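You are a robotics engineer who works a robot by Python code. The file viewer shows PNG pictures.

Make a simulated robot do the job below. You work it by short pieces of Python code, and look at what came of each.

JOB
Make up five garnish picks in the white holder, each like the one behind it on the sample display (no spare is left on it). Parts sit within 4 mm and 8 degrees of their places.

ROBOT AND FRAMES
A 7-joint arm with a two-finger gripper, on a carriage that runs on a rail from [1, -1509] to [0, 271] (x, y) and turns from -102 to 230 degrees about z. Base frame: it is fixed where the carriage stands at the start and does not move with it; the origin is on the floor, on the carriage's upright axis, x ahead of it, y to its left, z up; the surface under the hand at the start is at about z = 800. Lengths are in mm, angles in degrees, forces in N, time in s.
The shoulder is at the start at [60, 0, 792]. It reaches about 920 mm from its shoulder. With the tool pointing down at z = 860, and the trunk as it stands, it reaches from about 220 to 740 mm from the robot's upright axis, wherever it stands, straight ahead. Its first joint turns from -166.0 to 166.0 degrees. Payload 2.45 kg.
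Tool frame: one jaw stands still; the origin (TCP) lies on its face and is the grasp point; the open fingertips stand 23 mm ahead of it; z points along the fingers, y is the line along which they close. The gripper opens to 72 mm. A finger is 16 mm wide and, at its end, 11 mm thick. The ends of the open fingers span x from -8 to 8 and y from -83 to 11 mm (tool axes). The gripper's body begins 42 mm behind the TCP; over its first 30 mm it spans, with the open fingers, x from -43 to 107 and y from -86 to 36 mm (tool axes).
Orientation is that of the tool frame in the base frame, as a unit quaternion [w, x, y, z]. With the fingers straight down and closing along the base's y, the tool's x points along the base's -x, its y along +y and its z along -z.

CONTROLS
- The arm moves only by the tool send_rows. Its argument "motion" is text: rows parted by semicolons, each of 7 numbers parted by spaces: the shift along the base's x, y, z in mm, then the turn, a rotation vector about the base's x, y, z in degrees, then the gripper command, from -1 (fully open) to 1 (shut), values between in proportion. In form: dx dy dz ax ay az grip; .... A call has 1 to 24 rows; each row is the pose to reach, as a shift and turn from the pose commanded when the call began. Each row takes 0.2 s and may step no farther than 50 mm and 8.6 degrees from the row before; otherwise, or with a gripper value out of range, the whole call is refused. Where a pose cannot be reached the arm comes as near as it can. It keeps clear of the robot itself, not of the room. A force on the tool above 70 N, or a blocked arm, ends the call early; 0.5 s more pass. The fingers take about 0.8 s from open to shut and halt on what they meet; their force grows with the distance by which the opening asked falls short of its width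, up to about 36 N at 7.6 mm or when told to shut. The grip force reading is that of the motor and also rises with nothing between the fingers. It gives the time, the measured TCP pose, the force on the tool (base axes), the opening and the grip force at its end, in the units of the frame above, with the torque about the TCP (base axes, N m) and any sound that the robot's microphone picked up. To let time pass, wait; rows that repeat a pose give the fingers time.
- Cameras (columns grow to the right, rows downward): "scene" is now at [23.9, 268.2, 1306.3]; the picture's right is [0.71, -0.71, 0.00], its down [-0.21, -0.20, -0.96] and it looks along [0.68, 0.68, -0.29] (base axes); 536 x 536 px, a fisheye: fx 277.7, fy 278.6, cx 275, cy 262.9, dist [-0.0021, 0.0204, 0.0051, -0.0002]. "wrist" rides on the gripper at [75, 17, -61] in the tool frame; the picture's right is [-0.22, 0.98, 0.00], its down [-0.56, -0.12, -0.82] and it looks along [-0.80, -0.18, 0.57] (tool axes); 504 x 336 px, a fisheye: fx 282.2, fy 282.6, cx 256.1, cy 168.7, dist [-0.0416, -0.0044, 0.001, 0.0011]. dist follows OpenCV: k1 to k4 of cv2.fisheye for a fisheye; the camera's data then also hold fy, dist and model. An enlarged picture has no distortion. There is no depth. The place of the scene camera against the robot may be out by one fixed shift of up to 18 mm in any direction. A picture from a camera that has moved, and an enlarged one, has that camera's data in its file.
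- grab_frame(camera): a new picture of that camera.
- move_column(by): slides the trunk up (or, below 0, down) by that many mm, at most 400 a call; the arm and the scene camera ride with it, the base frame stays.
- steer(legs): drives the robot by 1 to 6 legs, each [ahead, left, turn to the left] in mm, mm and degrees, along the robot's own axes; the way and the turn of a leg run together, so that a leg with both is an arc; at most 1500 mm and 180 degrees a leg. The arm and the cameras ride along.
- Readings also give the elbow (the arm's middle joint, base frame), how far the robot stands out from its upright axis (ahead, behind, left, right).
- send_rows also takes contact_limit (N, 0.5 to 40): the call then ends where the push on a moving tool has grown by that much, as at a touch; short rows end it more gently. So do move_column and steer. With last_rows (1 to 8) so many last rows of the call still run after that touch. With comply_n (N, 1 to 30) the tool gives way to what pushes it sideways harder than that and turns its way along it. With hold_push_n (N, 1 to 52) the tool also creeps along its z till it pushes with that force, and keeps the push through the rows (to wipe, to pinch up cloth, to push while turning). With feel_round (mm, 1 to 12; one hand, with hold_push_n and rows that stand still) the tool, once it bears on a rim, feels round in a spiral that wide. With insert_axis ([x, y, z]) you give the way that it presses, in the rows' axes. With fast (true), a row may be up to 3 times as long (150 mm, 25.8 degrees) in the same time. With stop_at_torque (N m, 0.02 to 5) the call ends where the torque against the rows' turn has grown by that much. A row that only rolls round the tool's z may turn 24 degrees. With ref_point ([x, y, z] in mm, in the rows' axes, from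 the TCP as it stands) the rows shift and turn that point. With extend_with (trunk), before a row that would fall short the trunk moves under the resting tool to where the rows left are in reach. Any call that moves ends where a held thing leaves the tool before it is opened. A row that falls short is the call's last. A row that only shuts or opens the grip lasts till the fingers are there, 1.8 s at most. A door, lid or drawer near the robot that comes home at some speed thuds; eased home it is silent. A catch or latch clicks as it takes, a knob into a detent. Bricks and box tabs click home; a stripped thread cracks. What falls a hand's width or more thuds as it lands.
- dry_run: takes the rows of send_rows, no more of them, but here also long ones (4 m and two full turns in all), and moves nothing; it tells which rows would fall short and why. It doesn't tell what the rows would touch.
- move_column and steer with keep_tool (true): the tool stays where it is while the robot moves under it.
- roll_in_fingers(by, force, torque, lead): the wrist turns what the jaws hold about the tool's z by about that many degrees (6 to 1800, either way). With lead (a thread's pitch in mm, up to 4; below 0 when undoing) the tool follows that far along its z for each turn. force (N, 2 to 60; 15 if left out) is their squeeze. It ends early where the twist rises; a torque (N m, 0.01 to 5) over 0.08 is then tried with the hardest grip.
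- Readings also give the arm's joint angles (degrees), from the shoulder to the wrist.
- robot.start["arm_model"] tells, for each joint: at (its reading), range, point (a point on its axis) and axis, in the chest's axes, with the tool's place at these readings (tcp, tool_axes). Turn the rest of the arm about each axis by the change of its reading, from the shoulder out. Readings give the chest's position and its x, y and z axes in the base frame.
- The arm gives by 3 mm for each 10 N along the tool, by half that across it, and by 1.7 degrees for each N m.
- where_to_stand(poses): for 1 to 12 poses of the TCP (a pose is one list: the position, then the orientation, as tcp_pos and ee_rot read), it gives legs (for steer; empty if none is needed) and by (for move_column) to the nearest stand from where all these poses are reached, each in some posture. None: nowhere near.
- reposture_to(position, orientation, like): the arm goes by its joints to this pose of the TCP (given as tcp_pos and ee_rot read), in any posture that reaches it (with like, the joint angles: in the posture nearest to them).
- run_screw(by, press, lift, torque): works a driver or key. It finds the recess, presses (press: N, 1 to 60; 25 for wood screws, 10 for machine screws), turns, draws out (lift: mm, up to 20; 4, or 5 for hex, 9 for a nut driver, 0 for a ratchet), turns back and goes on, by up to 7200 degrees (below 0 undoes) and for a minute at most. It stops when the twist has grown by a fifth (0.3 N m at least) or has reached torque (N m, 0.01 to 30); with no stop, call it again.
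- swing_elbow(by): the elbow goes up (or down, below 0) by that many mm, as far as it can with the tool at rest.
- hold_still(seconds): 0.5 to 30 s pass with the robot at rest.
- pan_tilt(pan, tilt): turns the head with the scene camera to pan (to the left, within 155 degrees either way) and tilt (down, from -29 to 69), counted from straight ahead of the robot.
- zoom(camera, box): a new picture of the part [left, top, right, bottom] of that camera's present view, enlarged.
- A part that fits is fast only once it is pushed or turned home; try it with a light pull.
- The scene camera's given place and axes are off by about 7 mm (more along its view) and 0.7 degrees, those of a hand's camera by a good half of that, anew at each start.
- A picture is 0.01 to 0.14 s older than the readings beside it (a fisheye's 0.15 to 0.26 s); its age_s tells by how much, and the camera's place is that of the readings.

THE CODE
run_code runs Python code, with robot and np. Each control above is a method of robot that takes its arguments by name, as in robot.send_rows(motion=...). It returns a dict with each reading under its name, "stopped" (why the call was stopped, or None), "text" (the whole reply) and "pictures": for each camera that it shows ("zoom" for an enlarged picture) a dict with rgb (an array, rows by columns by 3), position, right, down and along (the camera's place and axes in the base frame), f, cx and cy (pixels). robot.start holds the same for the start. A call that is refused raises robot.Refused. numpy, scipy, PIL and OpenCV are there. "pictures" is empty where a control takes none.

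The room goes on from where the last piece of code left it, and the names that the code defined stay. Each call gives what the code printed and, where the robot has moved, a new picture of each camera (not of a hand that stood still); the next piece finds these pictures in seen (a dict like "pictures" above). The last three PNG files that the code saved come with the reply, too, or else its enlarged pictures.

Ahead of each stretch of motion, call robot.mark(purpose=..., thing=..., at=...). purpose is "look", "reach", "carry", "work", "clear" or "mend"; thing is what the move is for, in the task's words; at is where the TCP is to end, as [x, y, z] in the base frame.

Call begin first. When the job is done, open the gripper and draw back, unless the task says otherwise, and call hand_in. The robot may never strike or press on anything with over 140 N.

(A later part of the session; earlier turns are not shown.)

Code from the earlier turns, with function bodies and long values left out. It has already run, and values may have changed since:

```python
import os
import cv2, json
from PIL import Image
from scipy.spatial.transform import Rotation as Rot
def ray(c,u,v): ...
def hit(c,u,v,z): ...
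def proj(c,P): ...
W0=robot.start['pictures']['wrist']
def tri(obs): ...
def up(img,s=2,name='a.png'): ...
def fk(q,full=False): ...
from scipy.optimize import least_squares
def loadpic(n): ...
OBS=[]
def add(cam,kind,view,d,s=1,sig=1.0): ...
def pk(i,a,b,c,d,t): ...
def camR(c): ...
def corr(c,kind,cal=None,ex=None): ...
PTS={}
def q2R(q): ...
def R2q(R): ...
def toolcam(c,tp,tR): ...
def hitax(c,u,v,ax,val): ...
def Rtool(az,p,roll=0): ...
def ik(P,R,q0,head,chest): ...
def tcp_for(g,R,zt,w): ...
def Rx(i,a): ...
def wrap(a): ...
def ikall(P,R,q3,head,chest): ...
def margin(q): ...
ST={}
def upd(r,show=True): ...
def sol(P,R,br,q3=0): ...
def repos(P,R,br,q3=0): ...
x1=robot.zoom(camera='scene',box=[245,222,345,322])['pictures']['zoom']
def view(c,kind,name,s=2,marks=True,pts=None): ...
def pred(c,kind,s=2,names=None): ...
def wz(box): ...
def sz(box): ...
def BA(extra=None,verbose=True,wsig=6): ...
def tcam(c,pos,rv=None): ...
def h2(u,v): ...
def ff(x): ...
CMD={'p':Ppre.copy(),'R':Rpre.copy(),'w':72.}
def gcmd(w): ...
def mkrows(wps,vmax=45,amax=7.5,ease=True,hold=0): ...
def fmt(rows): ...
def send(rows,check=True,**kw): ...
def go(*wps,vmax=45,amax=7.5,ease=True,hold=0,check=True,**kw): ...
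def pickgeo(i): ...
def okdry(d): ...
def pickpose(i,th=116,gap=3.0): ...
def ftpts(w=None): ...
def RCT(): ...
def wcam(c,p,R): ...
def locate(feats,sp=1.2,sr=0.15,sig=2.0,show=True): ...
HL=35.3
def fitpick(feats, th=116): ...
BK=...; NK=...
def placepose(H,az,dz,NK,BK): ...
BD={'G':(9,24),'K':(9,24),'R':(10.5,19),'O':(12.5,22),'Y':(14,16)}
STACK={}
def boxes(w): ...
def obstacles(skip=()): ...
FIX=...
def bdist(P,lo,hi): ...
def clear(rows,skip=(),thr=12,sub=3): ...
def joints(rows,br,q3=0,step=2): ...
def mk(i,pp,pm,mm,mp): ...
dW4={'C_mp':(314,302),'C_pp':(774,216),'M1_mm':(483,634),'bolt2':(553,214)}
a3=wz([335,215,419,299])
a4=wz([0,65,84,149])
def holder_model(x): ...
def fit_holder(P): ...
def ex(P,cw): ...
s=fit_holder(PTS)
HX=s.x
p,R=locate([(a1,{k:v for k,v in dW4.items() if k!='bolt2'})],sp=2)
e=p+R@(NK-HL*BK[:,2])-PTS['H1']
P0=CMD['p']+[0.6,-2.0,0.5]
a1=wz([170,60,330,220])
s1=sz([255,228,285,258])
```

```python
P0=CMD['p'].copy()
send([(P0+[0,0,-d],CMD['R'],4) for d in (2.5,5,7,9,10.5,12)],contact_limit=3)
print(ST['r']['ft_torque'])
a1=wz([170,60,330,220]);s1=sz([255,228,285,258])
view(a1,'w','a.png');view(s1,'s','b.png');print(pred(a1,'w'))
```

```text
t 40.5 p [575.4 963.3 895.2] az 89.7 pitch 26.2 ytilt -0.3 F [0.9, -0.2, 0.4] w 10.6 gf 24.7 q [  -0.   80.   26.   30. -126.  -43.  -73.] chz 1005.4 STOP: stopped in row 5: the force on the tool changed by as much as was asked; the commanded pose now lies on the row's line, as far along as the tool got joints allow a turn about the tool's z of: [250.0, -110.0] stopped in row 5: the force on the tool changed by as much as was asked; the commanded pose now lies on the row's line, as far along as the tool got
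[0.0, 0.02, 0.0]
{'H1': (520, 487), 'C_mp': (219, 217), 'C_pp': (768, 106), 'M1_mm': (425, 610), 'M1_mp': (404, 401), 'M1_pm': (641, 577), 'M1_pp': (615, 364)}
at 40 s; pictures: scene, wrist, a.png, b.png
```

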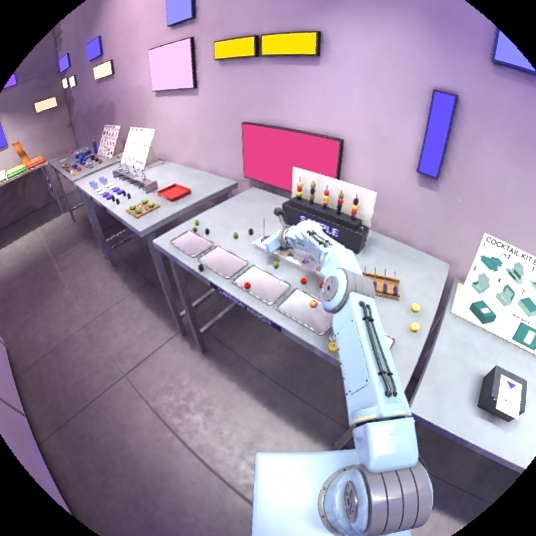

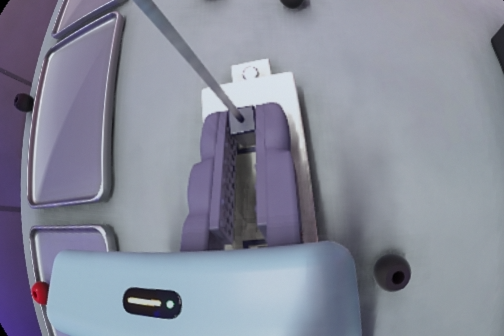

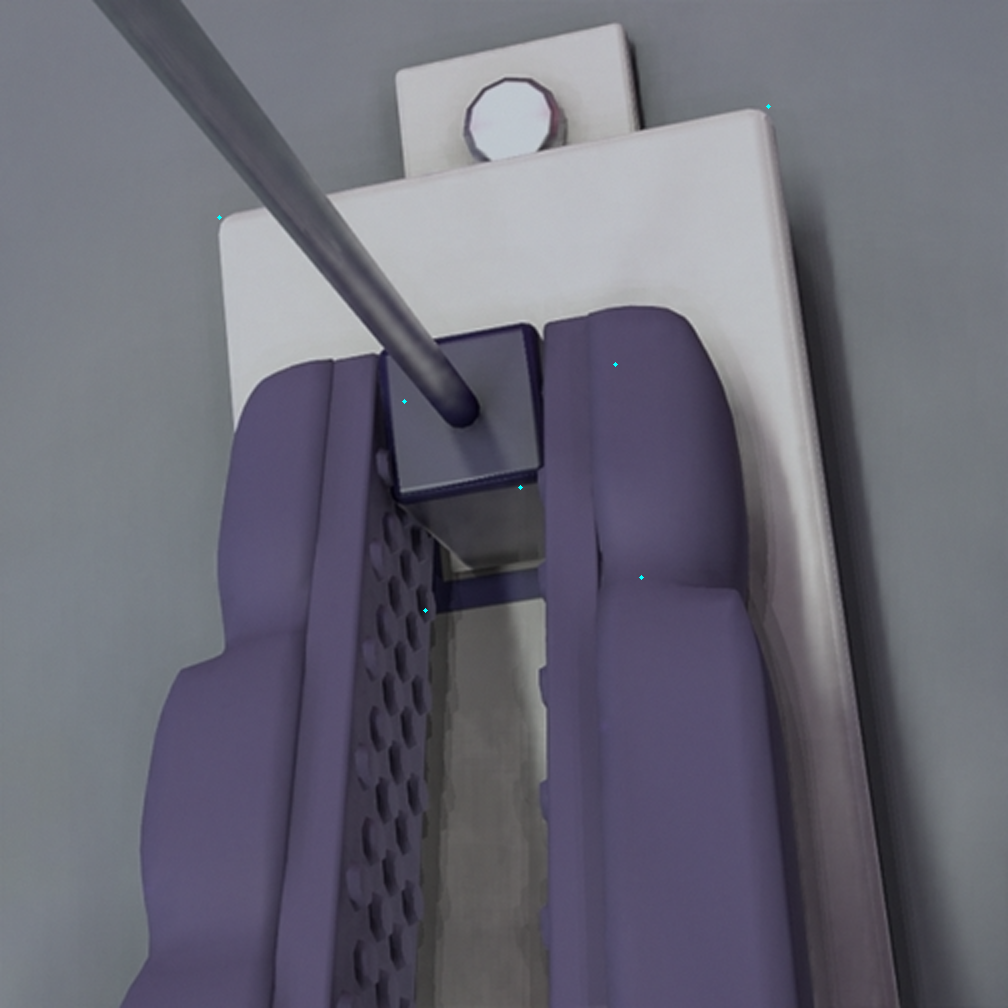

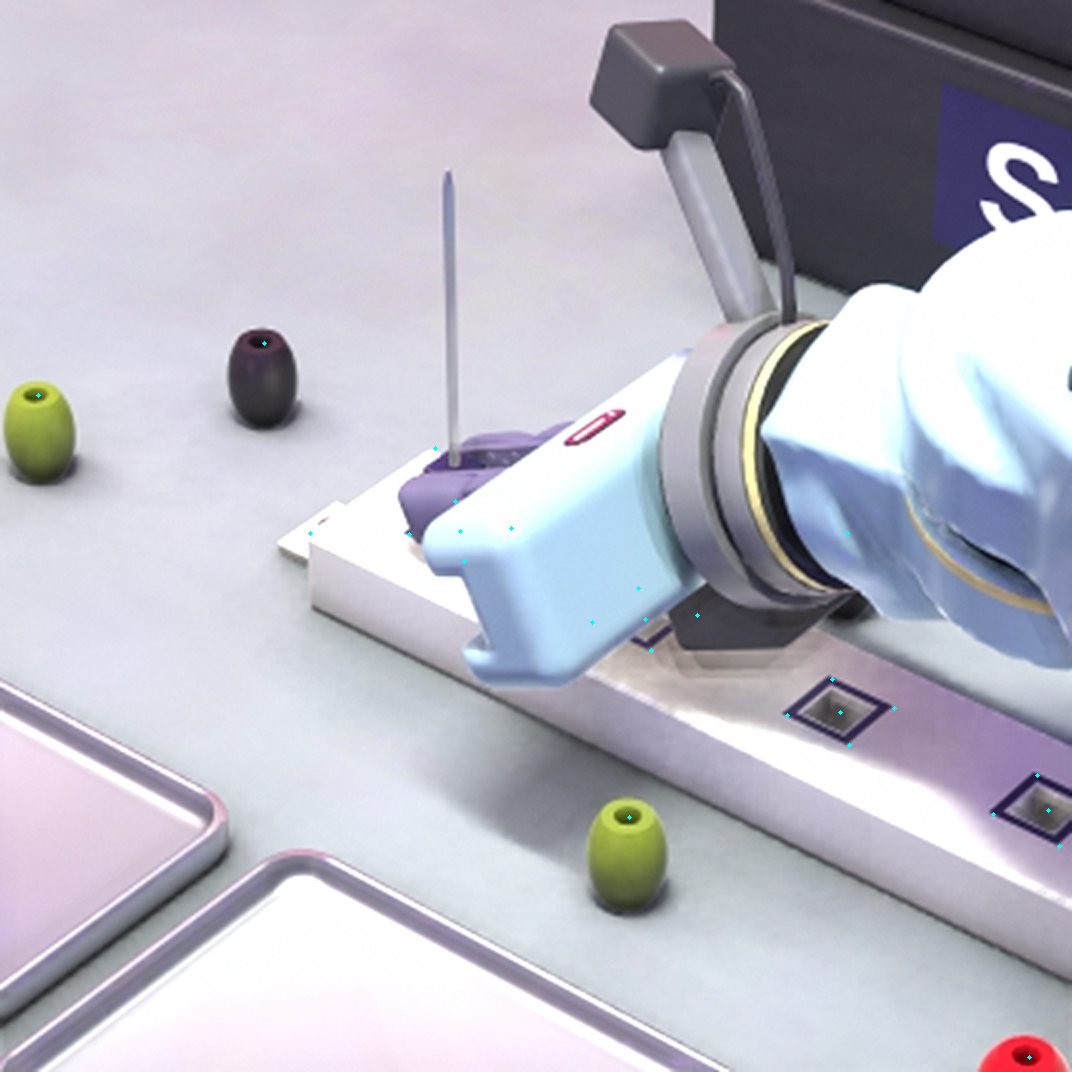

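```python
NECK={'H1':ST['p']+ST['R']@NK};print('neck',NECK['H1'],'map',PTS['H1'])
FIX['holder']=([544,711,840],[595,1012,874]);STACK['H1']=[]
def upd(r,show=True):
    ST['p']=np.array(r['tcp_pos']);ST['R']=q2R(r['ee_rot']);ST['q']=np.array(r['joint angles']);ST['chest']=np.array(r['chest position'])
    a=np.array(r['chest axes']);ST['head']=np.degrees(np.arctan2(a[0][1],a[0][0]));ST['r']=r
    z=ST['R'][:,2];y=ST['R'][:,1];az=np.degrees(np.arctan2(y[0],-y[1]))
    skip=('clock','tcp_pos','ee_rot','force','ft_torque','grip_width','grip_force','joint angles','elbow','trunk travel left (down, up)','robot x, y, heading','stands out','chest position','chest axes','head pan, tilt',"joints allow a turn about the tool's z of")
    if show: print('t',r['clock'],'p',ST['p'],'az %.1f pitch %.1f yt %.1f'%(az,np.degrees(np.arctan2(-z[2],z@[np.cos(np.radians(az)),np.sin(np.radians(az)),0])),np.degrees(np.arcsin(y[2]))),'F',r['force'],'w',r['grip_width'],'gf',r['grip_force'],'q',ST['q'].round(0).astype(int).tolist(),*[l[:70] for l in r['text'].split('\n') if l.split(':')[0] not in skip])
    return r
GX={'Y':(-4.0,16.5),'R':(-2.5,17.0),'O':(-1.0,16.5),'G':(0,16.5),'K':(0,16.5)}
def beadpose(c,kind,az,p,gap=0.):
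    R=Rtool(az,p);x,z=GX[kind];return np.array(c)-R@np.array([x,-BD[kind][0]-gap,z]),R
def bcen(n): return PTS[n]-[0,0,BD[n[0]][1]/2]
R0=CMD['R'];P0=CMD['p']+R0[:,1]*4
Pb,Rb_=beadpose(bcen('Yc'),'Y',55,38,4)
rel=[(CMD['p']+R0[:,1]*1,R0,14),(P0,R0,21)]
robot.mark(purpose='clear',thing='first pick',at=(P0+[0,-30,25]).tolist())
send(rel+[(P0+[0,-8,4],R0,22),(P0+[0,-30,22],R0,24)])
rows=mkrows([(np.array([585,860,965]),Rtool(85,30),30),(np.array([600,520,965]),Rtool(62,38),36),(Pb+[0,0,50],Rb_,36),(Pb+[0,0,24],Rb_,36)],vmax=48)
print(len(rows));joints(rows,-1,step=4);clear(rows);print(robot.dry_run(motion=fmt(rows))['text'])
for az in (65,72,78):
    for z in (992,902):
        P,R=beadpose([570,981,z],'Y',az,38);print(az,z,sol(P,R,-1))
a1=wz([130,0,330,170]);view(a1,'w','a.png')
```

```text
neck [569.7 981.  893.5] map [569.5 982.1 870.3]
t 42.2 p [579.4 934.7 917. ] az 90.0 pitch 26.0 yt -0.1 F [0.3, 0.2, 0.1] w 24.0 gf 0.1 q [5, 74, 29, 43, -124, -40, -81]
14
0 [ -3.  67.   0.  51. -88. -50. -89.] 0.0
4 [   8.   46.    0.   88.  -79.  -45. -108.] 0.0
8 [  25.   36.    0.  106.  -76.  -44. -118.] 0.0
12 [  41.   42.    0.  108.  -73.  -50. -128.] 0.0
13 [  41.   44.    0.  108.  -71.  -50. -130.] 0.0
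clearance {('fix', 'Yc'): (10.8, 13), ('mov', 'Yc'): (10.8, 13)}
every row is in reach
65 992 (array([ -11.1,   65. ,    0. ,   36.1, -144.9,  -35.5,  -24. ]), np.float64(1.0345658394727079e-13))
65 902 (array([ -11.1,   69.7,    0. ,   41.8, -136.5,  -25.2,  -39. ]), np.float64(1.1740092732181256e-13))
72 992 (array([  -9.8,   68.3,    0. ,   28.9, -136.1,  -44.3,  -30.9]), np.float64(1.2710574864626038e-13))
72 902 (array([  -9.8,   72.2,    0. ,   36.3, -128.6,  -33.8,  -46.2]), np.float64(4.980149378717919e-12))
78 992 (array([  -8.7,   75.9,    0. ,   12.1, -131.4,  -58.1,  -28.3]), np.float64(1.0889620620054477))
78 902 (array([  -8.7,   75.8,    0. ,   28.2, -125.1,  -43.1,  -47.1]), np.float64(6.097433797812338e-13))
at 42 s; pictures: scene, wrist, a.png
```

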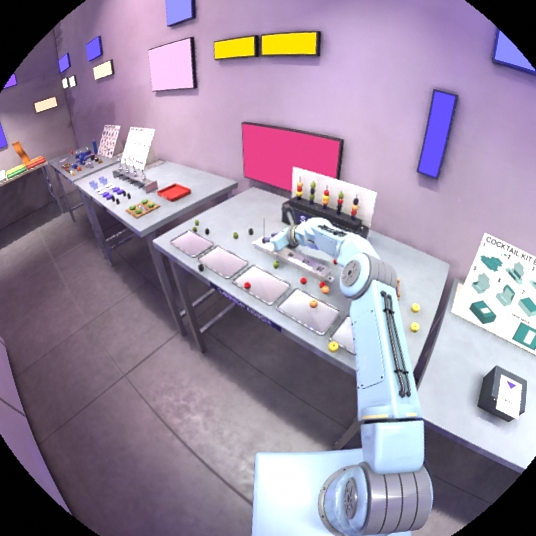

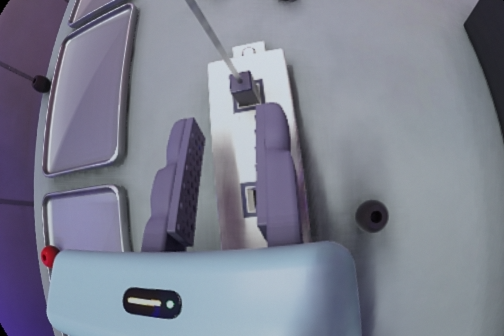

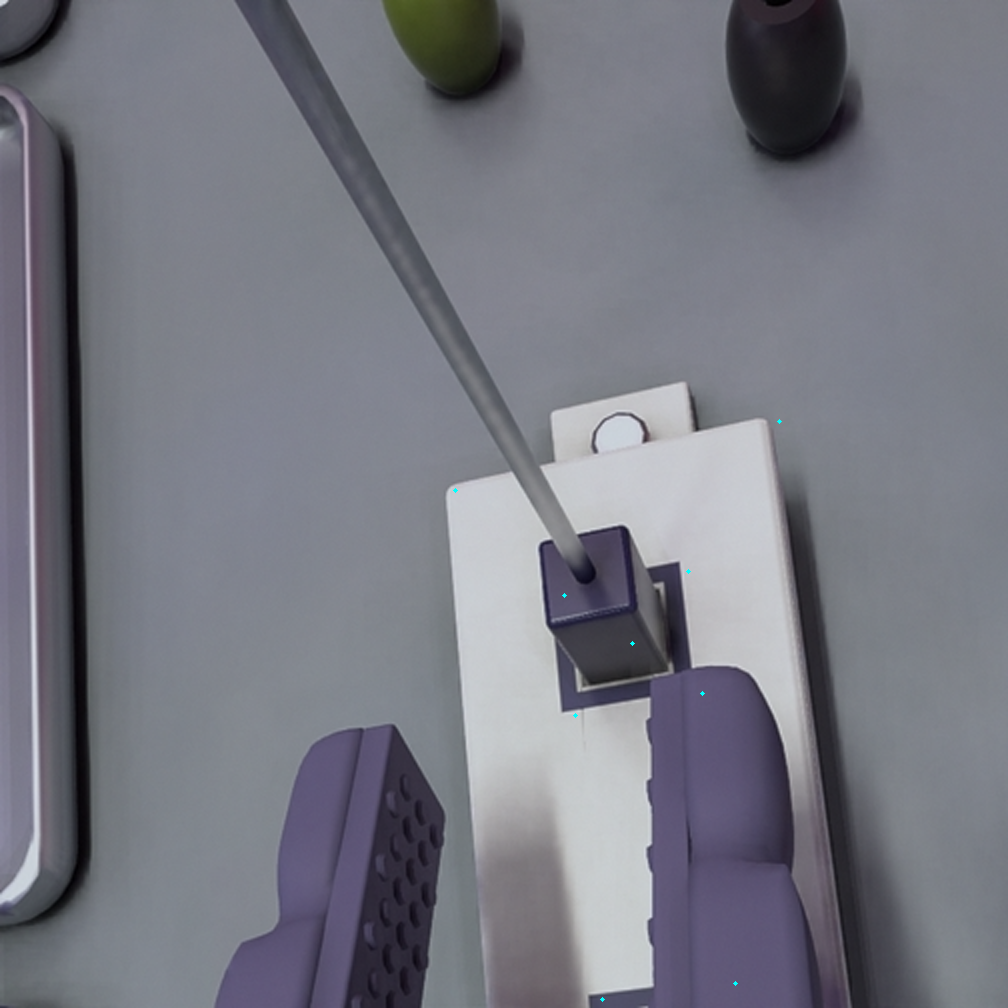

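```python
t1=wz([100,0,300,100]);ts=sz([250,210,290,250]);TP1=(ST['p'].copy(),ST['R'].copy())
robot.mark(purpose='reach',thing='yellow piece for the first pick',at=Pb.tolist())
send(rows)
def here(): return (ST['p']+CMD['p'])/2,ST['R']
def wzat(P,half=45):
    c=wcam(W0,*here());u,v=proj(c,P);u=np.clip(u,half,504-half);v=np.clip(v,half,336-half)
    return wz([int(u-half),int(v-half),int(u+half),int(v+half)])
a1=wzat(bcen('Yc'),60)
Image.fromarray(np.hstack([t1['rgb'],ts['rgb'][:504,:504]])).save('b.png')
view(a1,'w','a.png');print(pred(a1,'w'))
```

```text
t 45.4 p [626.8 386.3 890.5] az 55.4 pitch 37.9 yt 0.0 F [0.9, 0.0, -0.1] w 36.0 gf 0.0 q [74, 56, 48, 107, -114, -12, -126]
{'Yc': (492, 522)}
at 46 s; pictures: scene, wrist, b.png, a.png
```

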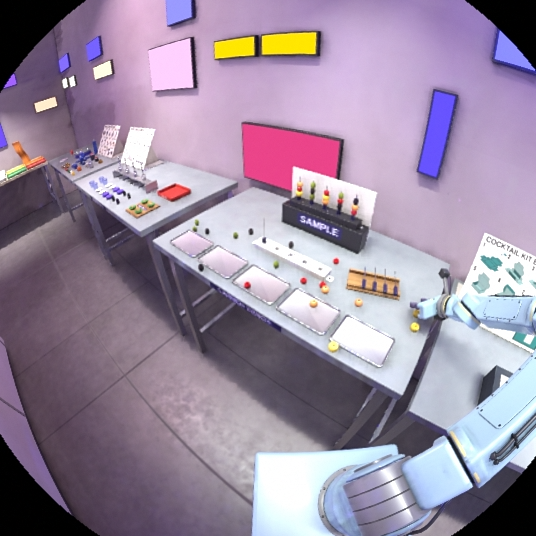

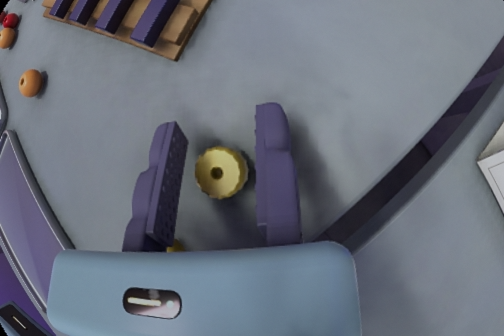

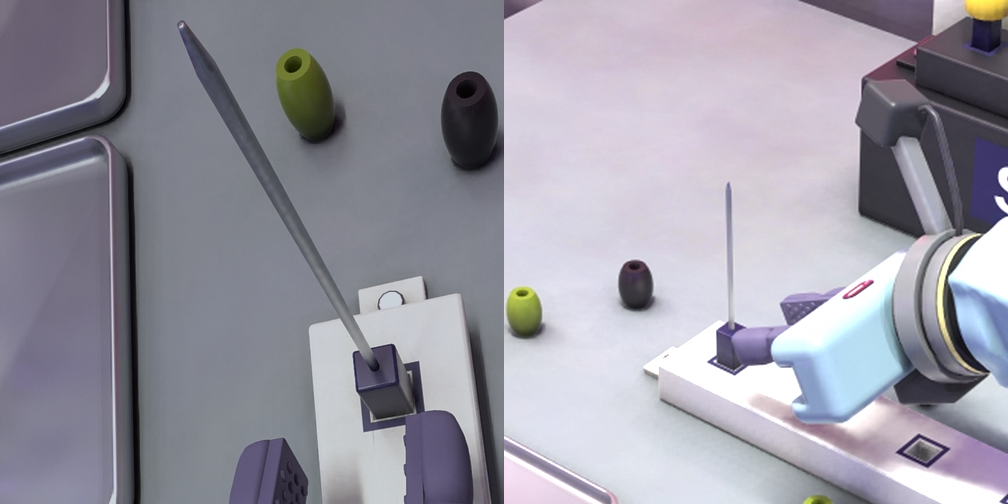

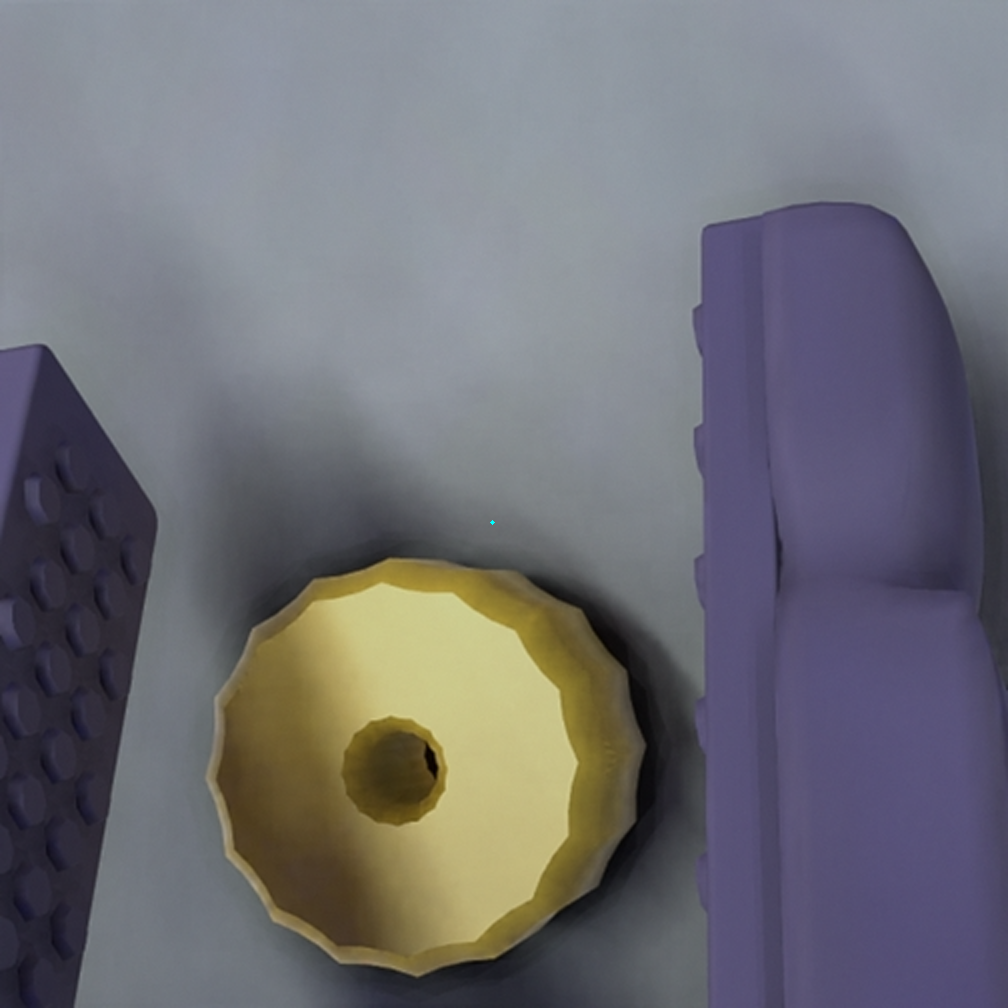

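```python
print({k:v for k,v in a1.items() if k!='rgb'})
r=robot.grab_frame(camera='wrist');print(r['text'][:300])
a2=wzat(bcen('Yc'),60);s1=sz([385,280,455,350])
print({k:v for k,v in a2.items() if k!='rgb'})
print(toolcam(a2,ST['p'],ST['R'])['position'])
fp={i:ST['p']+ST['R']@[x,y,23] for i,(x,y) in enumerate(((8,0),(-8,0),(8,-36),(-8,-36)))};fp.update(PTS)
view(a2,'w','a.png',s=1);view(s1,'s','b.png',pts=fp);print(pred(a2,'w'),pred(s1,'s'))
```

```text
{'position': array([638.6, 376.1, 986.1]), 'right': array([ 0.7, -0.7, -0.2]), 'down': array([-0.7, -0.7,  0.1]), 'along': array([-0.2,  0.1, -1. ]), 'f': 1113.0, 'cx': 352.0, 'cy': 367.2, 'age_s': 0.235}
taken
{'position': array([638.6, 376.1, 986.1]), 'right': array([ 0.7, -0.7, -0.2]), 'down': array([-0.7, -0.7,  0.1]), 'along': array([-0.2,  0.1, -1. ]), 'f': 1113.0, 'cx': 352.0, 'cy': 367.2, 'age_s': 0.235}
[ 74.4  15.6 -60. ]
{'Yc': (492, 522)} {'P4_br': (31, 208), 'P4_nr': (31, 126), 'P5_bl': (126, 229), 'P5_br': (166, 237), 'P5_nl': (122, 146), 'P5_nr': (163, 154), 'Yb': (429, 627), 'Yc': (423, 396), 'rk_bfr': (193, 85), 'rk_br': (192, 70), 'rk_fr': (190, 301), 'rk_r1br': (195, 203), 'rk_r1r': (198, 260)}
at 46 s; pictures: a.png, b.png
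```

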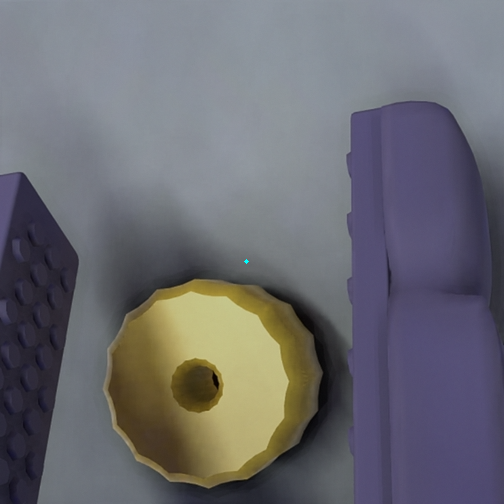

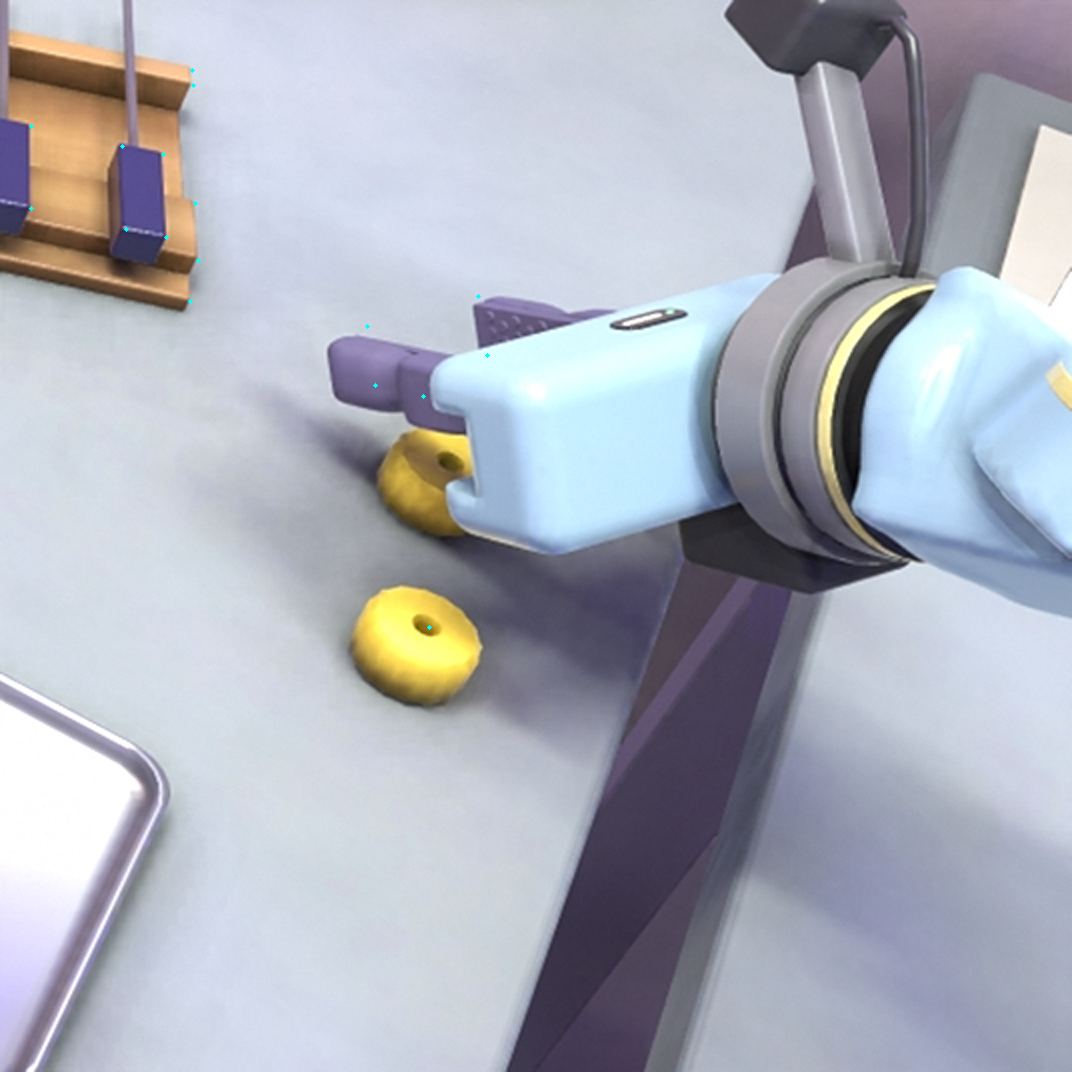

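```python
P,e=tri([(wcam(a2,*here()),197.5,385),(corr(s1,'s'),225,230.5)]);print(P,e,PTS['Yc'])
L=sorted(f[:-4] for f in os.listdir('pics') if f.endswith('scene.png'))
ims=[]
for n in L[-12:]:
    im=loadpic(n)['rgb'][290:340,395:435];ims.append(cv2.resize(im,None,fx=4,fy=4,interpolation=cv2.INTER_CUBIC))
print(L[-12:])
Image.fromarray(np.vstack([np.hstack(ims[:6]),np.hstack(ims[6:])])).save('a.png')
print(np.array([r[0] for r in rows]))
```

```text
[600.8 396.7 860.7] [2.5, 2.5] [617.  406.3 862.4]
['052_scene', '060_scene', '064_scene', '068_scene', '076_scene', '078_scene', '084_scene', '091_scene', '096_scene', '101_scene', '106_scene', '112_scene']
[[580.9 913.3 930.2]
 [584.  873.4 956.3]
 [586.4 828.3 965. ]
 [588.5 780.5 965. ]
 [590.6 732.8 965. ]
 [592.7 685.1 965. ]
 [594.8 637.4 965. ]
 [596.9 589.6 965. ]
 [599.  541.9 965. ]
 [604.6 496.  956.5]
 [613.2 451.8 940.7]
 [621.8 407.5 924.9]
 [625.7 387.3 906.1]
 [625.7 387.3 891.7]]
at 46 s; pictures: a.png
```

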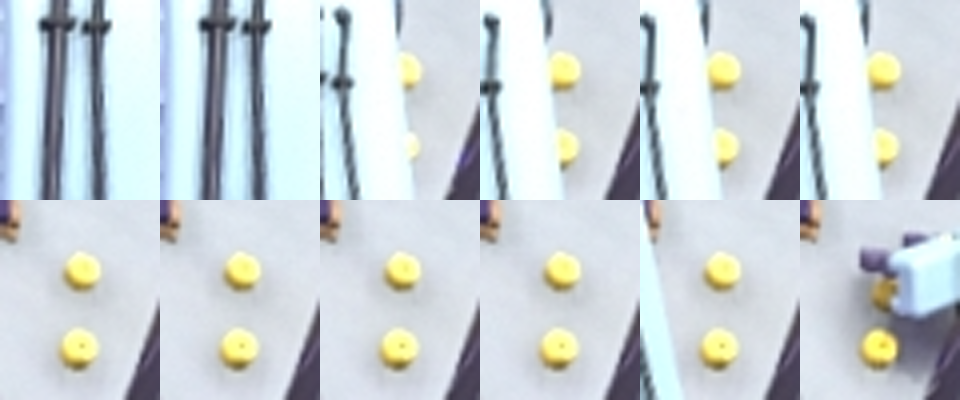

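```python
from scipy.spatial import ConvexHull
from scipy.ndimage import map_coordinates, gaussian_filter
SH={'Y':[13.6,8.0,11.0,3.0],'R':[10.3,9.0,5.5,3.0],'O':[12.3,11.0,5.7,3.0],'G':[9.0,12.0,5.6,3.0],'K':[9.0,12.0,5.6,3.0]} # r_eq,half h,r_top,r_hole
def pj(c,X):
    Y=(X-c['position'])@camR(c);return np.array([c['cx'],c['cy']])+c['f']*Y[...,:2]/Y[...,2:]
def beadpts(sh,kind):
    re,hh,rt,rh=sh;a=np.linspace(0,2*np.pi,48,endpoint=False);hs=np.linspace(-1,1,13);e=4 if kind=='Y' else 2
    rr=np.sqrt(re**2-(re**2-rt**2)*np.abs(hs)**e)
    S=np.concatenate([np.c_[r*np.cos(a),r*np.sin(a),np.full(48,h*hh)] for r,h in zip(rr,hs)])
    a=np.linspace(0,2*np.pi,24,endpoint=False);return S,np.c_[rh*np.cos(a),rh*np.sin(a),np.full(24,hh)]
def fingermask(c,p,R,w):
    m=np.zeros(c['rgb'].shape[:2],np.uint8)
    for lo,hi in (([-8,-.8,-42],[8,14,23.5]),([-8,-w-14,-42],[8,-w+.8,23.5])):
        g=np.array(np.meshgrid(*[[lo[a],hi[a]] for a in range(3)])).reshape(3,-1).T@R.T+p
        cv2.fillConvexPoly(m,cv2.convexHull(pj(c,g).astype(np.int32)),1)
    return cv2.dilate(m,np.ones((7,7),np.uint8))
def fitbead(cam,kind,c0,p,R,w,prior,tilt=False,free=False,name=None,rng=(22,12,6,4),axis0=(0,0,1)):
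    c=wcam(cam,p,R);lab=gaussian_filter(cv2.cvtColor(np.ascontiguousarray(cam['rgb']),cv2.COLOR_RGB2LAB).astype(float),(1,1,0));lab[...,0]=60*np.log(lab[...,0]+15);lab[...,1:]*=1.5
    fm=fingermask(c,p,R,w);sh0=np.array(SH[kind]);B0=Rot.align_vectors([axis0],[[0,0,1]])[0].as_matrix()
    x=np.concatenate([c0,[0,0],sh0]);N=cam['rgb'].shape[0]
    def mdl(x):
        S,Hh=beadpts(x[5:],kind);B=Rot.from_rotvec(np.radians([x[3],x[4],0])).as_matrix()@B0
        return pj(c,S@B.T+x[:3]),pj(c,Hh@B.T+x[:3]),B
    for L in rng:
        S,Hh,B=mdl(x);hv=ConvexHull(S).vertices;hv=hv[np.linspace(0,len(hv)-1,min(len(hv),56)).astype(int)];obs=[]
        for which,Q,ids in ((0,S[hv],hv),(1,Hh,np.arange(24))):
            T=np.roll(Q,-1,0)-np.roll(Q,1,0);Nn=np.c_[T[:,1],-T[:,0]];Nn/=np.linalg.norm(Nn,axis=1)[:,None]+1e-9
            Nn*=np.sign(np.sum(Nn*(Q-Q.mean(0)),1))[:,None]
            for q,n,i in zip(Q,Nn,ids):
                t=np.arange(-L,L+.1,.5);pts=q+t[:,None]*n
                if pts.min()<1 or pts.max()>N-2: continue
                ok=fm[pts[:,1].round().astype(int),pts[:,0].round().astype(int)]==0
                if not ok[len(t)//2]: continue
                v=np.array([map_coordinates(lab[...,k],[pts[:,1],pts[:,0]],order=1) for k in range(3)]);gv=np.gradient(v,axis=1)
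                g=np.linalg.norm(gv,axis=0)*ok
                if which==1: g=np.maximum(gv[0],0)*ok
                k=np.argmax(g*np.exp(-.5*(t/(L*.9))**2))
                if g[k]>0.5: obs.append((which,i,pts[k],n))
        W_=np.array([o[0] for o in obs]);I=np.array([o[1] for o in obs]);Pp=np.array([o[2] for o in obs]);Nn=np.array([o[3] for o in obs])
        def f(x):
            S,Hh,B=mdl(x);Q=np.where(W_[:,None]==0,S[I],Hh[I%24])
            r=np.sum((Q-Pp)*Nn,1)/1.5;r=np.sign(r)*np.sqrt(2*np.log1p(r*r/2))
            return np.concatenate([r,prior(x[:3]),x[3:5]/(8 if tilt else .01),(x[5:]-sh0)/(np.array([1,1,1,.3]) if free else .003)])
        x=least_squares(f,x,max_nfev=25).x
    S,Hh,B=mdl(x);res=np.sum((np.where(W_[:,None]==0,S[I],Hh[I%24])-Pp)*Nn,1)
    if name:
        im=cam['rgb'].copy()
        for q in np.vstack([S[ConvexHull(S).vertices],Hh]): cv2.circle(im,(int(round(q[0])),int(round(q[1]))),1,(0,255,255),-1)
        Image.fromarray(im).save(name)
    print('fit',x[:3].round(2).tolist(),'tilt',x[3:5].round(1).tolist(),'shape' if free else '',x[5:].round(2).tolist() if free else '','n',(W_==0).sum(),(W_==1).sum(),'inl',round(float(np.mean(np.abs(res)<2)),2))
    return x[:3],B[:,2]
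p,R=here();c0=hit(wcam(a2,p,R),197.5,385,863.5)-[0,0,8]
cY,_=fitbead(a2,'Y',c0,p,R,36,lambda c:[(c[2]-855.5)/.3],free=True,name='a.png')
print(R.T@(cY-p))
```

```text
fit [601.95, 398.71, 855.52] tilt [-0.0, -0.0] shape [13.47, 8.62, 11.74, 3.36] n 56 24 inl 0.81
[-30.5 -26.8  18.7]
at 46 s; pictures: a.png
```

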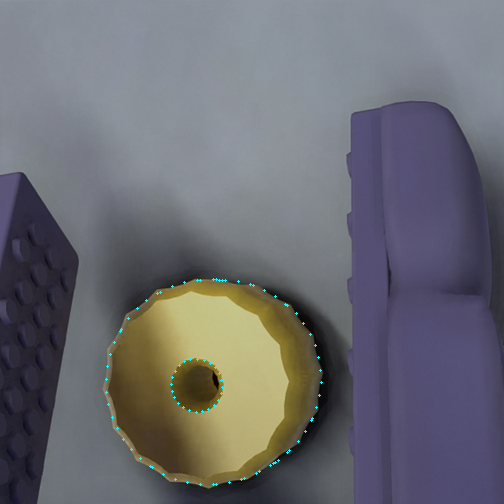

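```python
SH['Y']=[13.5,8.3,11.6,3.3];BD['Y']=(13.7,16.6)
def tocmd(Ptrue): return CMD['p']+(np.array(Ptrue)-here()[0])
Pb,Rb_=beadpose(cY,'Y',55,38,3.5);Pc=tocmd(Pb)
go((Pc+[0,0,21],Rb_,35),(Pc+[0,0,1],Rb_,35),vmax=10,contact_limit=3)
a1=wzat(cY,50);p,R=here()
cY2,_=fitbead(a1,'Y',cY,p,R,35,lambda c:[(c[2]-855.5)/2],name='a.png');print(R.T@(cY2-p),ST['p']-CMD['p'])
s1=sz([395,290,445,340]);Image.fromarray(s1['rgb']).save('b.png')
```

```text
t 47.5 p [609.4 380.9 871.4] az 55.4 pitch 37.9 yt 0.0 F [-0.2, 1.0, 1.8] w 36.0 gf 0.1 q [79, 61, 54, 111, -115, -4, -134]
fit [602.67, 396.61, 855.9] tilt [-0.0, 0.0]   n 11 0 inl 0.73
[ -6.2 -14.5  16.5] [-0.   0.2  1. ]
at 47 s; pictures: scene, wrist, a.png, b.png
```

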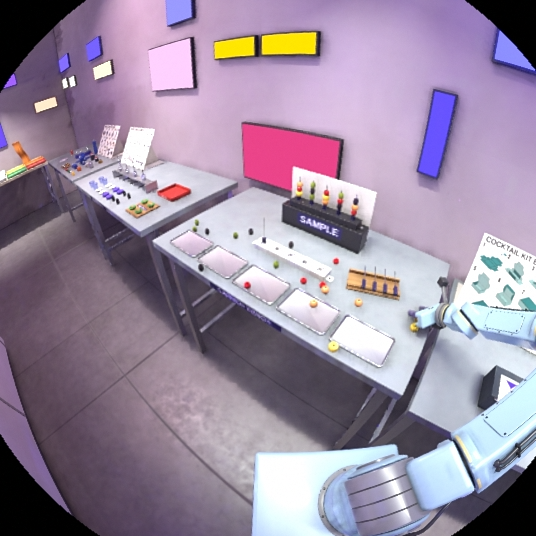

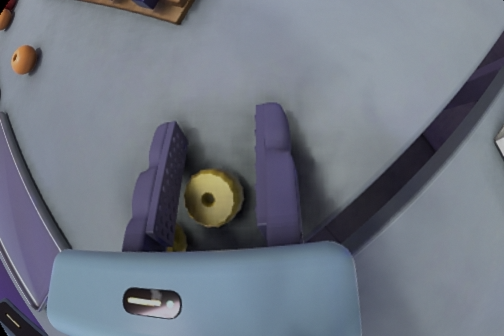

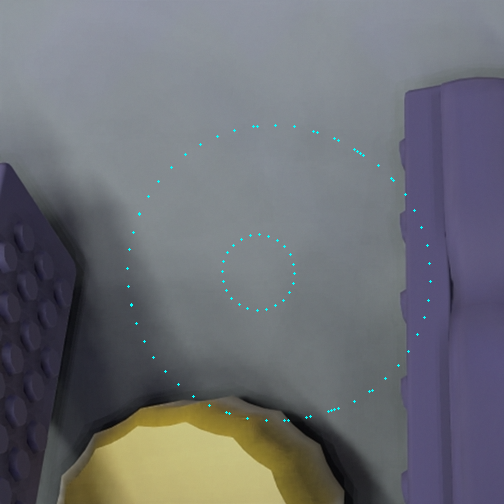

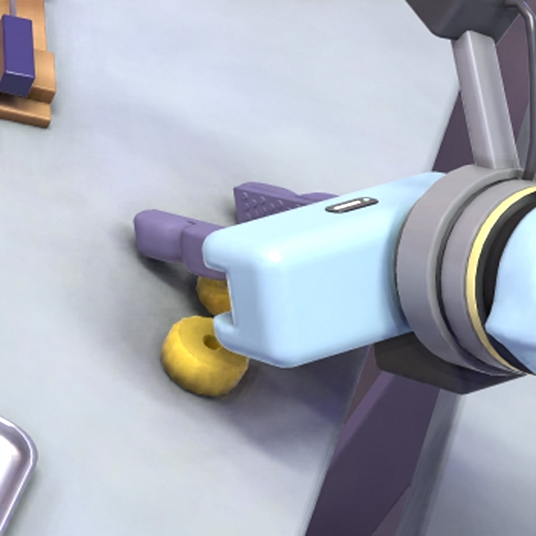

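```python
a2=wz([140,130,300,290]);p,R=here();c=wcam(a2,p,R)
u,v=proj(c,hit(wcam(seen['wrist'],p,R),207.5,199,864))
c0=hit(c,u,v,864)-[0,0,8.3]
cY2,ax=fitbead(a2,'Y',c0,p,R,36,lambda c:[(c[2]-855.5)/10],tilt=True,name='a.png');print(R.T@(cY2-p))
print('Yb now',hit(corr(s1,'s'),212,341,863),'was',PTS['Yb'])
print('fingertip low corners',p+R@[-8,0,23],p+R@[-8,-36,23],'cube',p+R@[-43,0,-42])
fp={i:p+R@[x,y,23] for i,(x,y) in enumerate(((8,0),(-8,0),(8,-36),(-8,-36)))};fp['c']=cY2+[0,0,8.3];fp['Yb']=PTS['Yb']
view(s1,'s','b.png',pts=fp)
print(ST['r']['ft_torque'],ST['r']['elbow'])
```

```text
fit [579.17, 383.93, 854.14] tilt [-0.0, 0.8]   n 51 24 inl 0.96
[-22.2 -26.7  -1.2]
Yb now [539.3 385.1 863. ] was [539.3 384.1 862.5]
fingertip low corners [616.9 391.7 850.5] [587.3 412.1 850.5] cube [575.6 331.8 862.8]
[0.04, 0.06, 0.04] [341.6, 84.2, 1183.3]
at 47 s; pictures: a.png, b.png
```

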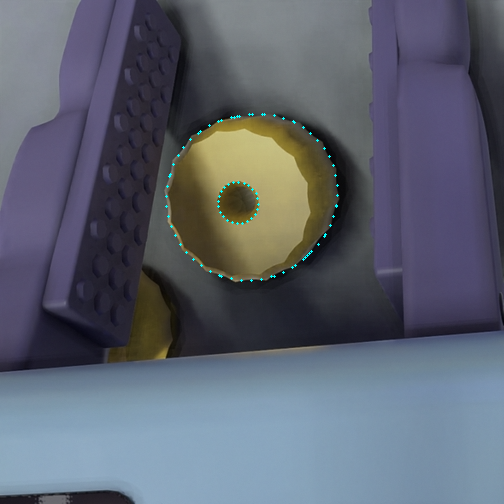

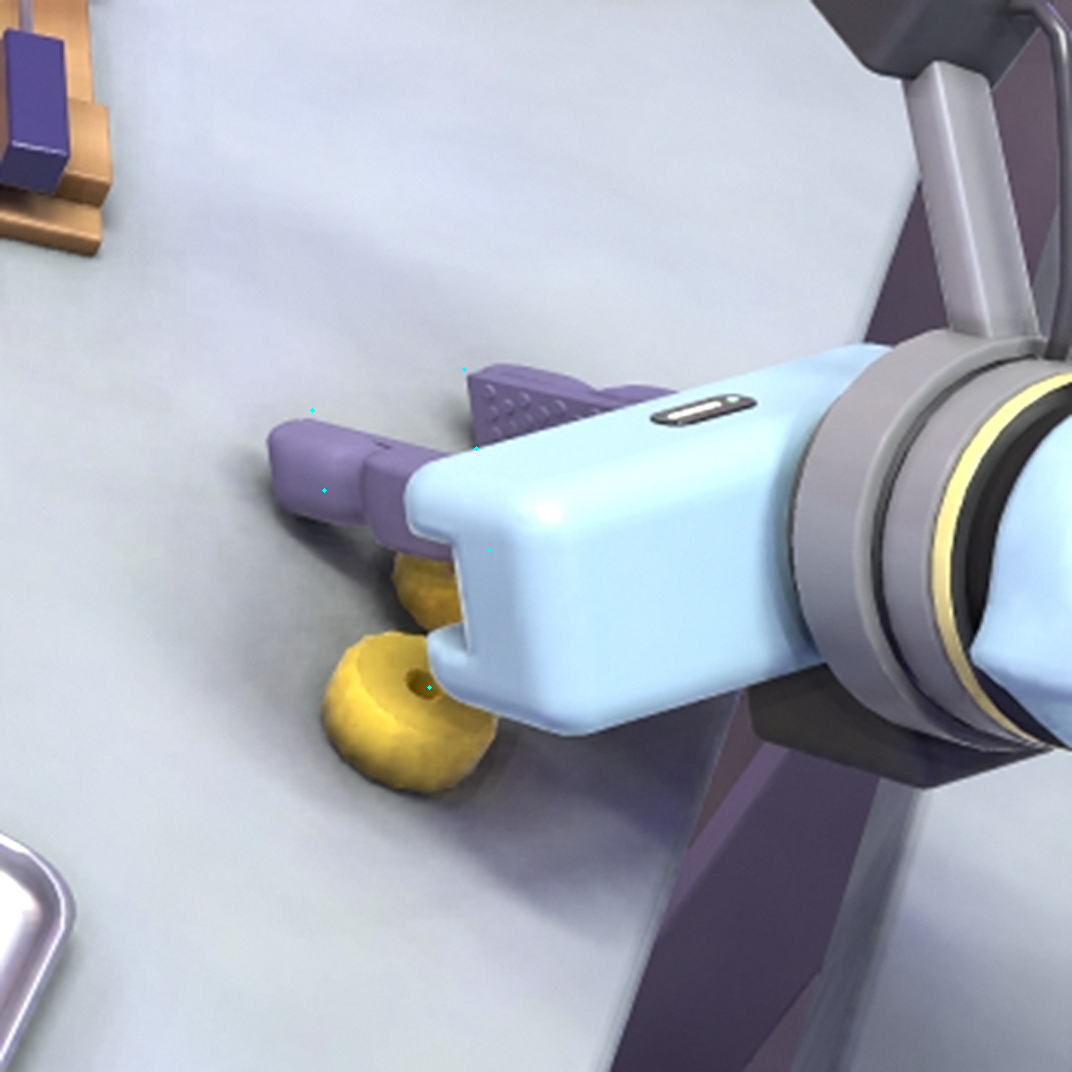

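```python
r=upd(robot.hold_still(seconds=1.0));print(r['ft_torque'])
a2=wz([140,130,300,290]);p,R=here()
cY3,ax=fitbead(a2,'Y',cY2,p,R,36,lambda c:[(c[2]-855.5)/10],tilt=True,name='a.png');print(R.T@(cY3-p))
```

```text
t 48.5 p [609.4 380.8 871.4] az 55.3 pitch 37.9 yt -0.0 F [-0.7, -0.8, 3.0] w 36.0 gf 0.1 q [79, 61, 54, 111, -115, -5, -134] mean force: [-0.35, -0.57, 2.4]
[0.03, 0.0, -0.02]
fit [579.54, 384.27, 856.34] tilt [-0.1, 0.9]   n 50 24 inl 0.95
[-20.2 -26.6  -2.2]
at 48 s; pictures: scene, wrist, a.png
```

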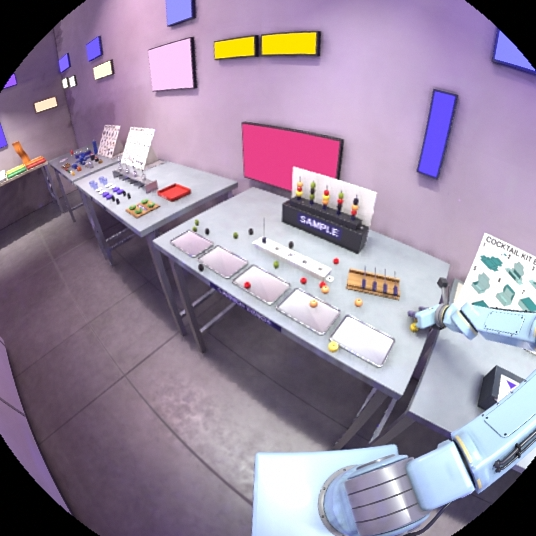

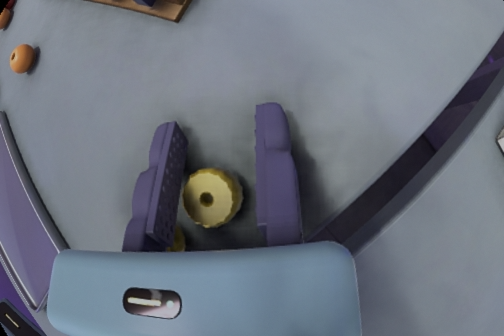

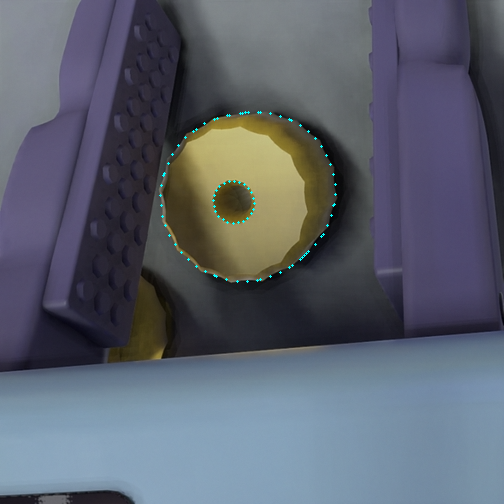

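```python
Pb,Rb_=beadpose(cY3,'Y',8,38,4)
robot.mark(purpose='mend',thing='yellow piece that slid',at=Pb.tolist())
rows=mkrows([(CMD['p']+[0,0,32],CMD['R'],38),(Pb+[0,0,48],Rb_,38)],vmax=20,amax=6,hold=2)
for i in range(0,len(rows),2):
    o,e=ikall(rows[i][0],rows[i][1],54,ST['head'],ST['chest']);print(i,o[1].round(0))
clear(rows,skip=('Yc',))
send(rows)
a2=wzat(cY3,60);p,R=here()
cY4,ax=fitbead(a2,'Y',cY3,p,R,38,lambda c:[(c[2]-856.3)/2],name='a.png');print(R.T@(cY4-p),ST['p']-CMD['p'])
```

```text
0 [ 79.  59.  54. 111.  60.   5.  48.]
2 [ 79.  55.  54. 114. 120.   5.  -5.]
4 [ 78.  52.  54. 120. 179.  17. -60.]
6 [  77.   49.   54.  125. -171.   32.  -66.]
8 [  74.   47.   54.  129. -165.   45.  -67.]
10 [  72.   46.   54.  130. -162.   51.  -67.]
12 [  72.   46.   54.  130. -162.   51.  -67.]
clearance {('fix', 'table'): (5.3, 0), ('mov', 'table'): (5.3, 0)}
t 51.1 p [572.3 366.5 917.4] az 8.4 pitch 37.9 yt -0.2 F [0.6, -0.1, 0.5] w 38.0 gf 0.1 q [84, 68, 78, 130, -158, 72, -102] mean force: [-0.13, 0.11, 0.29]
fit [579.84, 383.95, 854.01] tilt [-0.0, -0.0]   n 29 24 inl 0.89
[-43.8 -16.5  47.3] [ 0.7  1.2 -0.3]
at 51 s; pictures: scene, wrist, a.png
```

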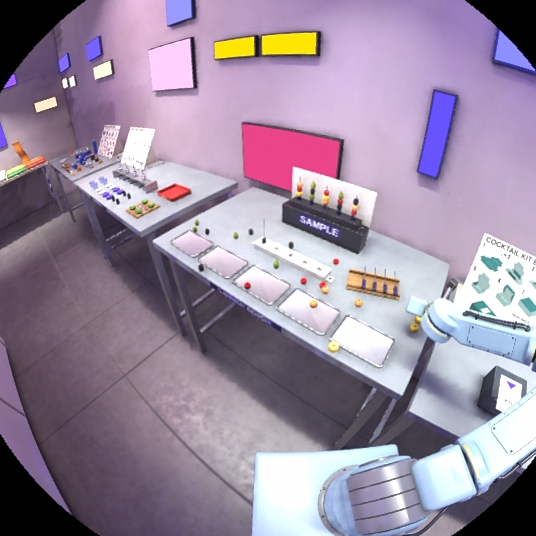

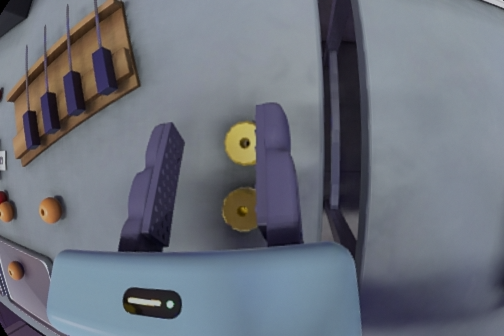

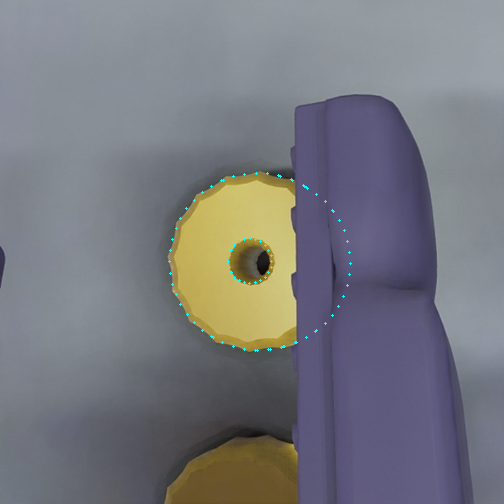

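```python
Pb,Rb_=beadpose([cY4[0],cY4[1],856.3],'Y',8,38,4.5);Pc=tocmd(Pb)
go((Pc+[0,0,16],Rb_,38),vmax=12,hold=2)
a2=wzat(cY4,55);p,R=here()
cY5,ax=fitbead(a2,'Y',cY4,p,R,38,lambda c:[(c[2]-856.3)/2],name='a.png');print(R.T@(cY5-p),ST['p']-CMD['p'])
```

```text
t 52.6 p [570.8 365.2 886.7] az 8.4 pitch 37.9 yt -0.2 F [-0.1, 0.3, -0.2] w 38.0 gf 0.1 q [83, 72, 74, 130, -164, 74, -101] mean force: [-0.17, -0.11, 0.01]
fit [580.03, 384.46, 855.5] tilt [0.0, -0.0]   n 47 24 inl 0.89
[-17.1 -18.3  28.1] [-0.8  1.4  1. ]
at 53 s; pictures: scene, wrist, a.png
```

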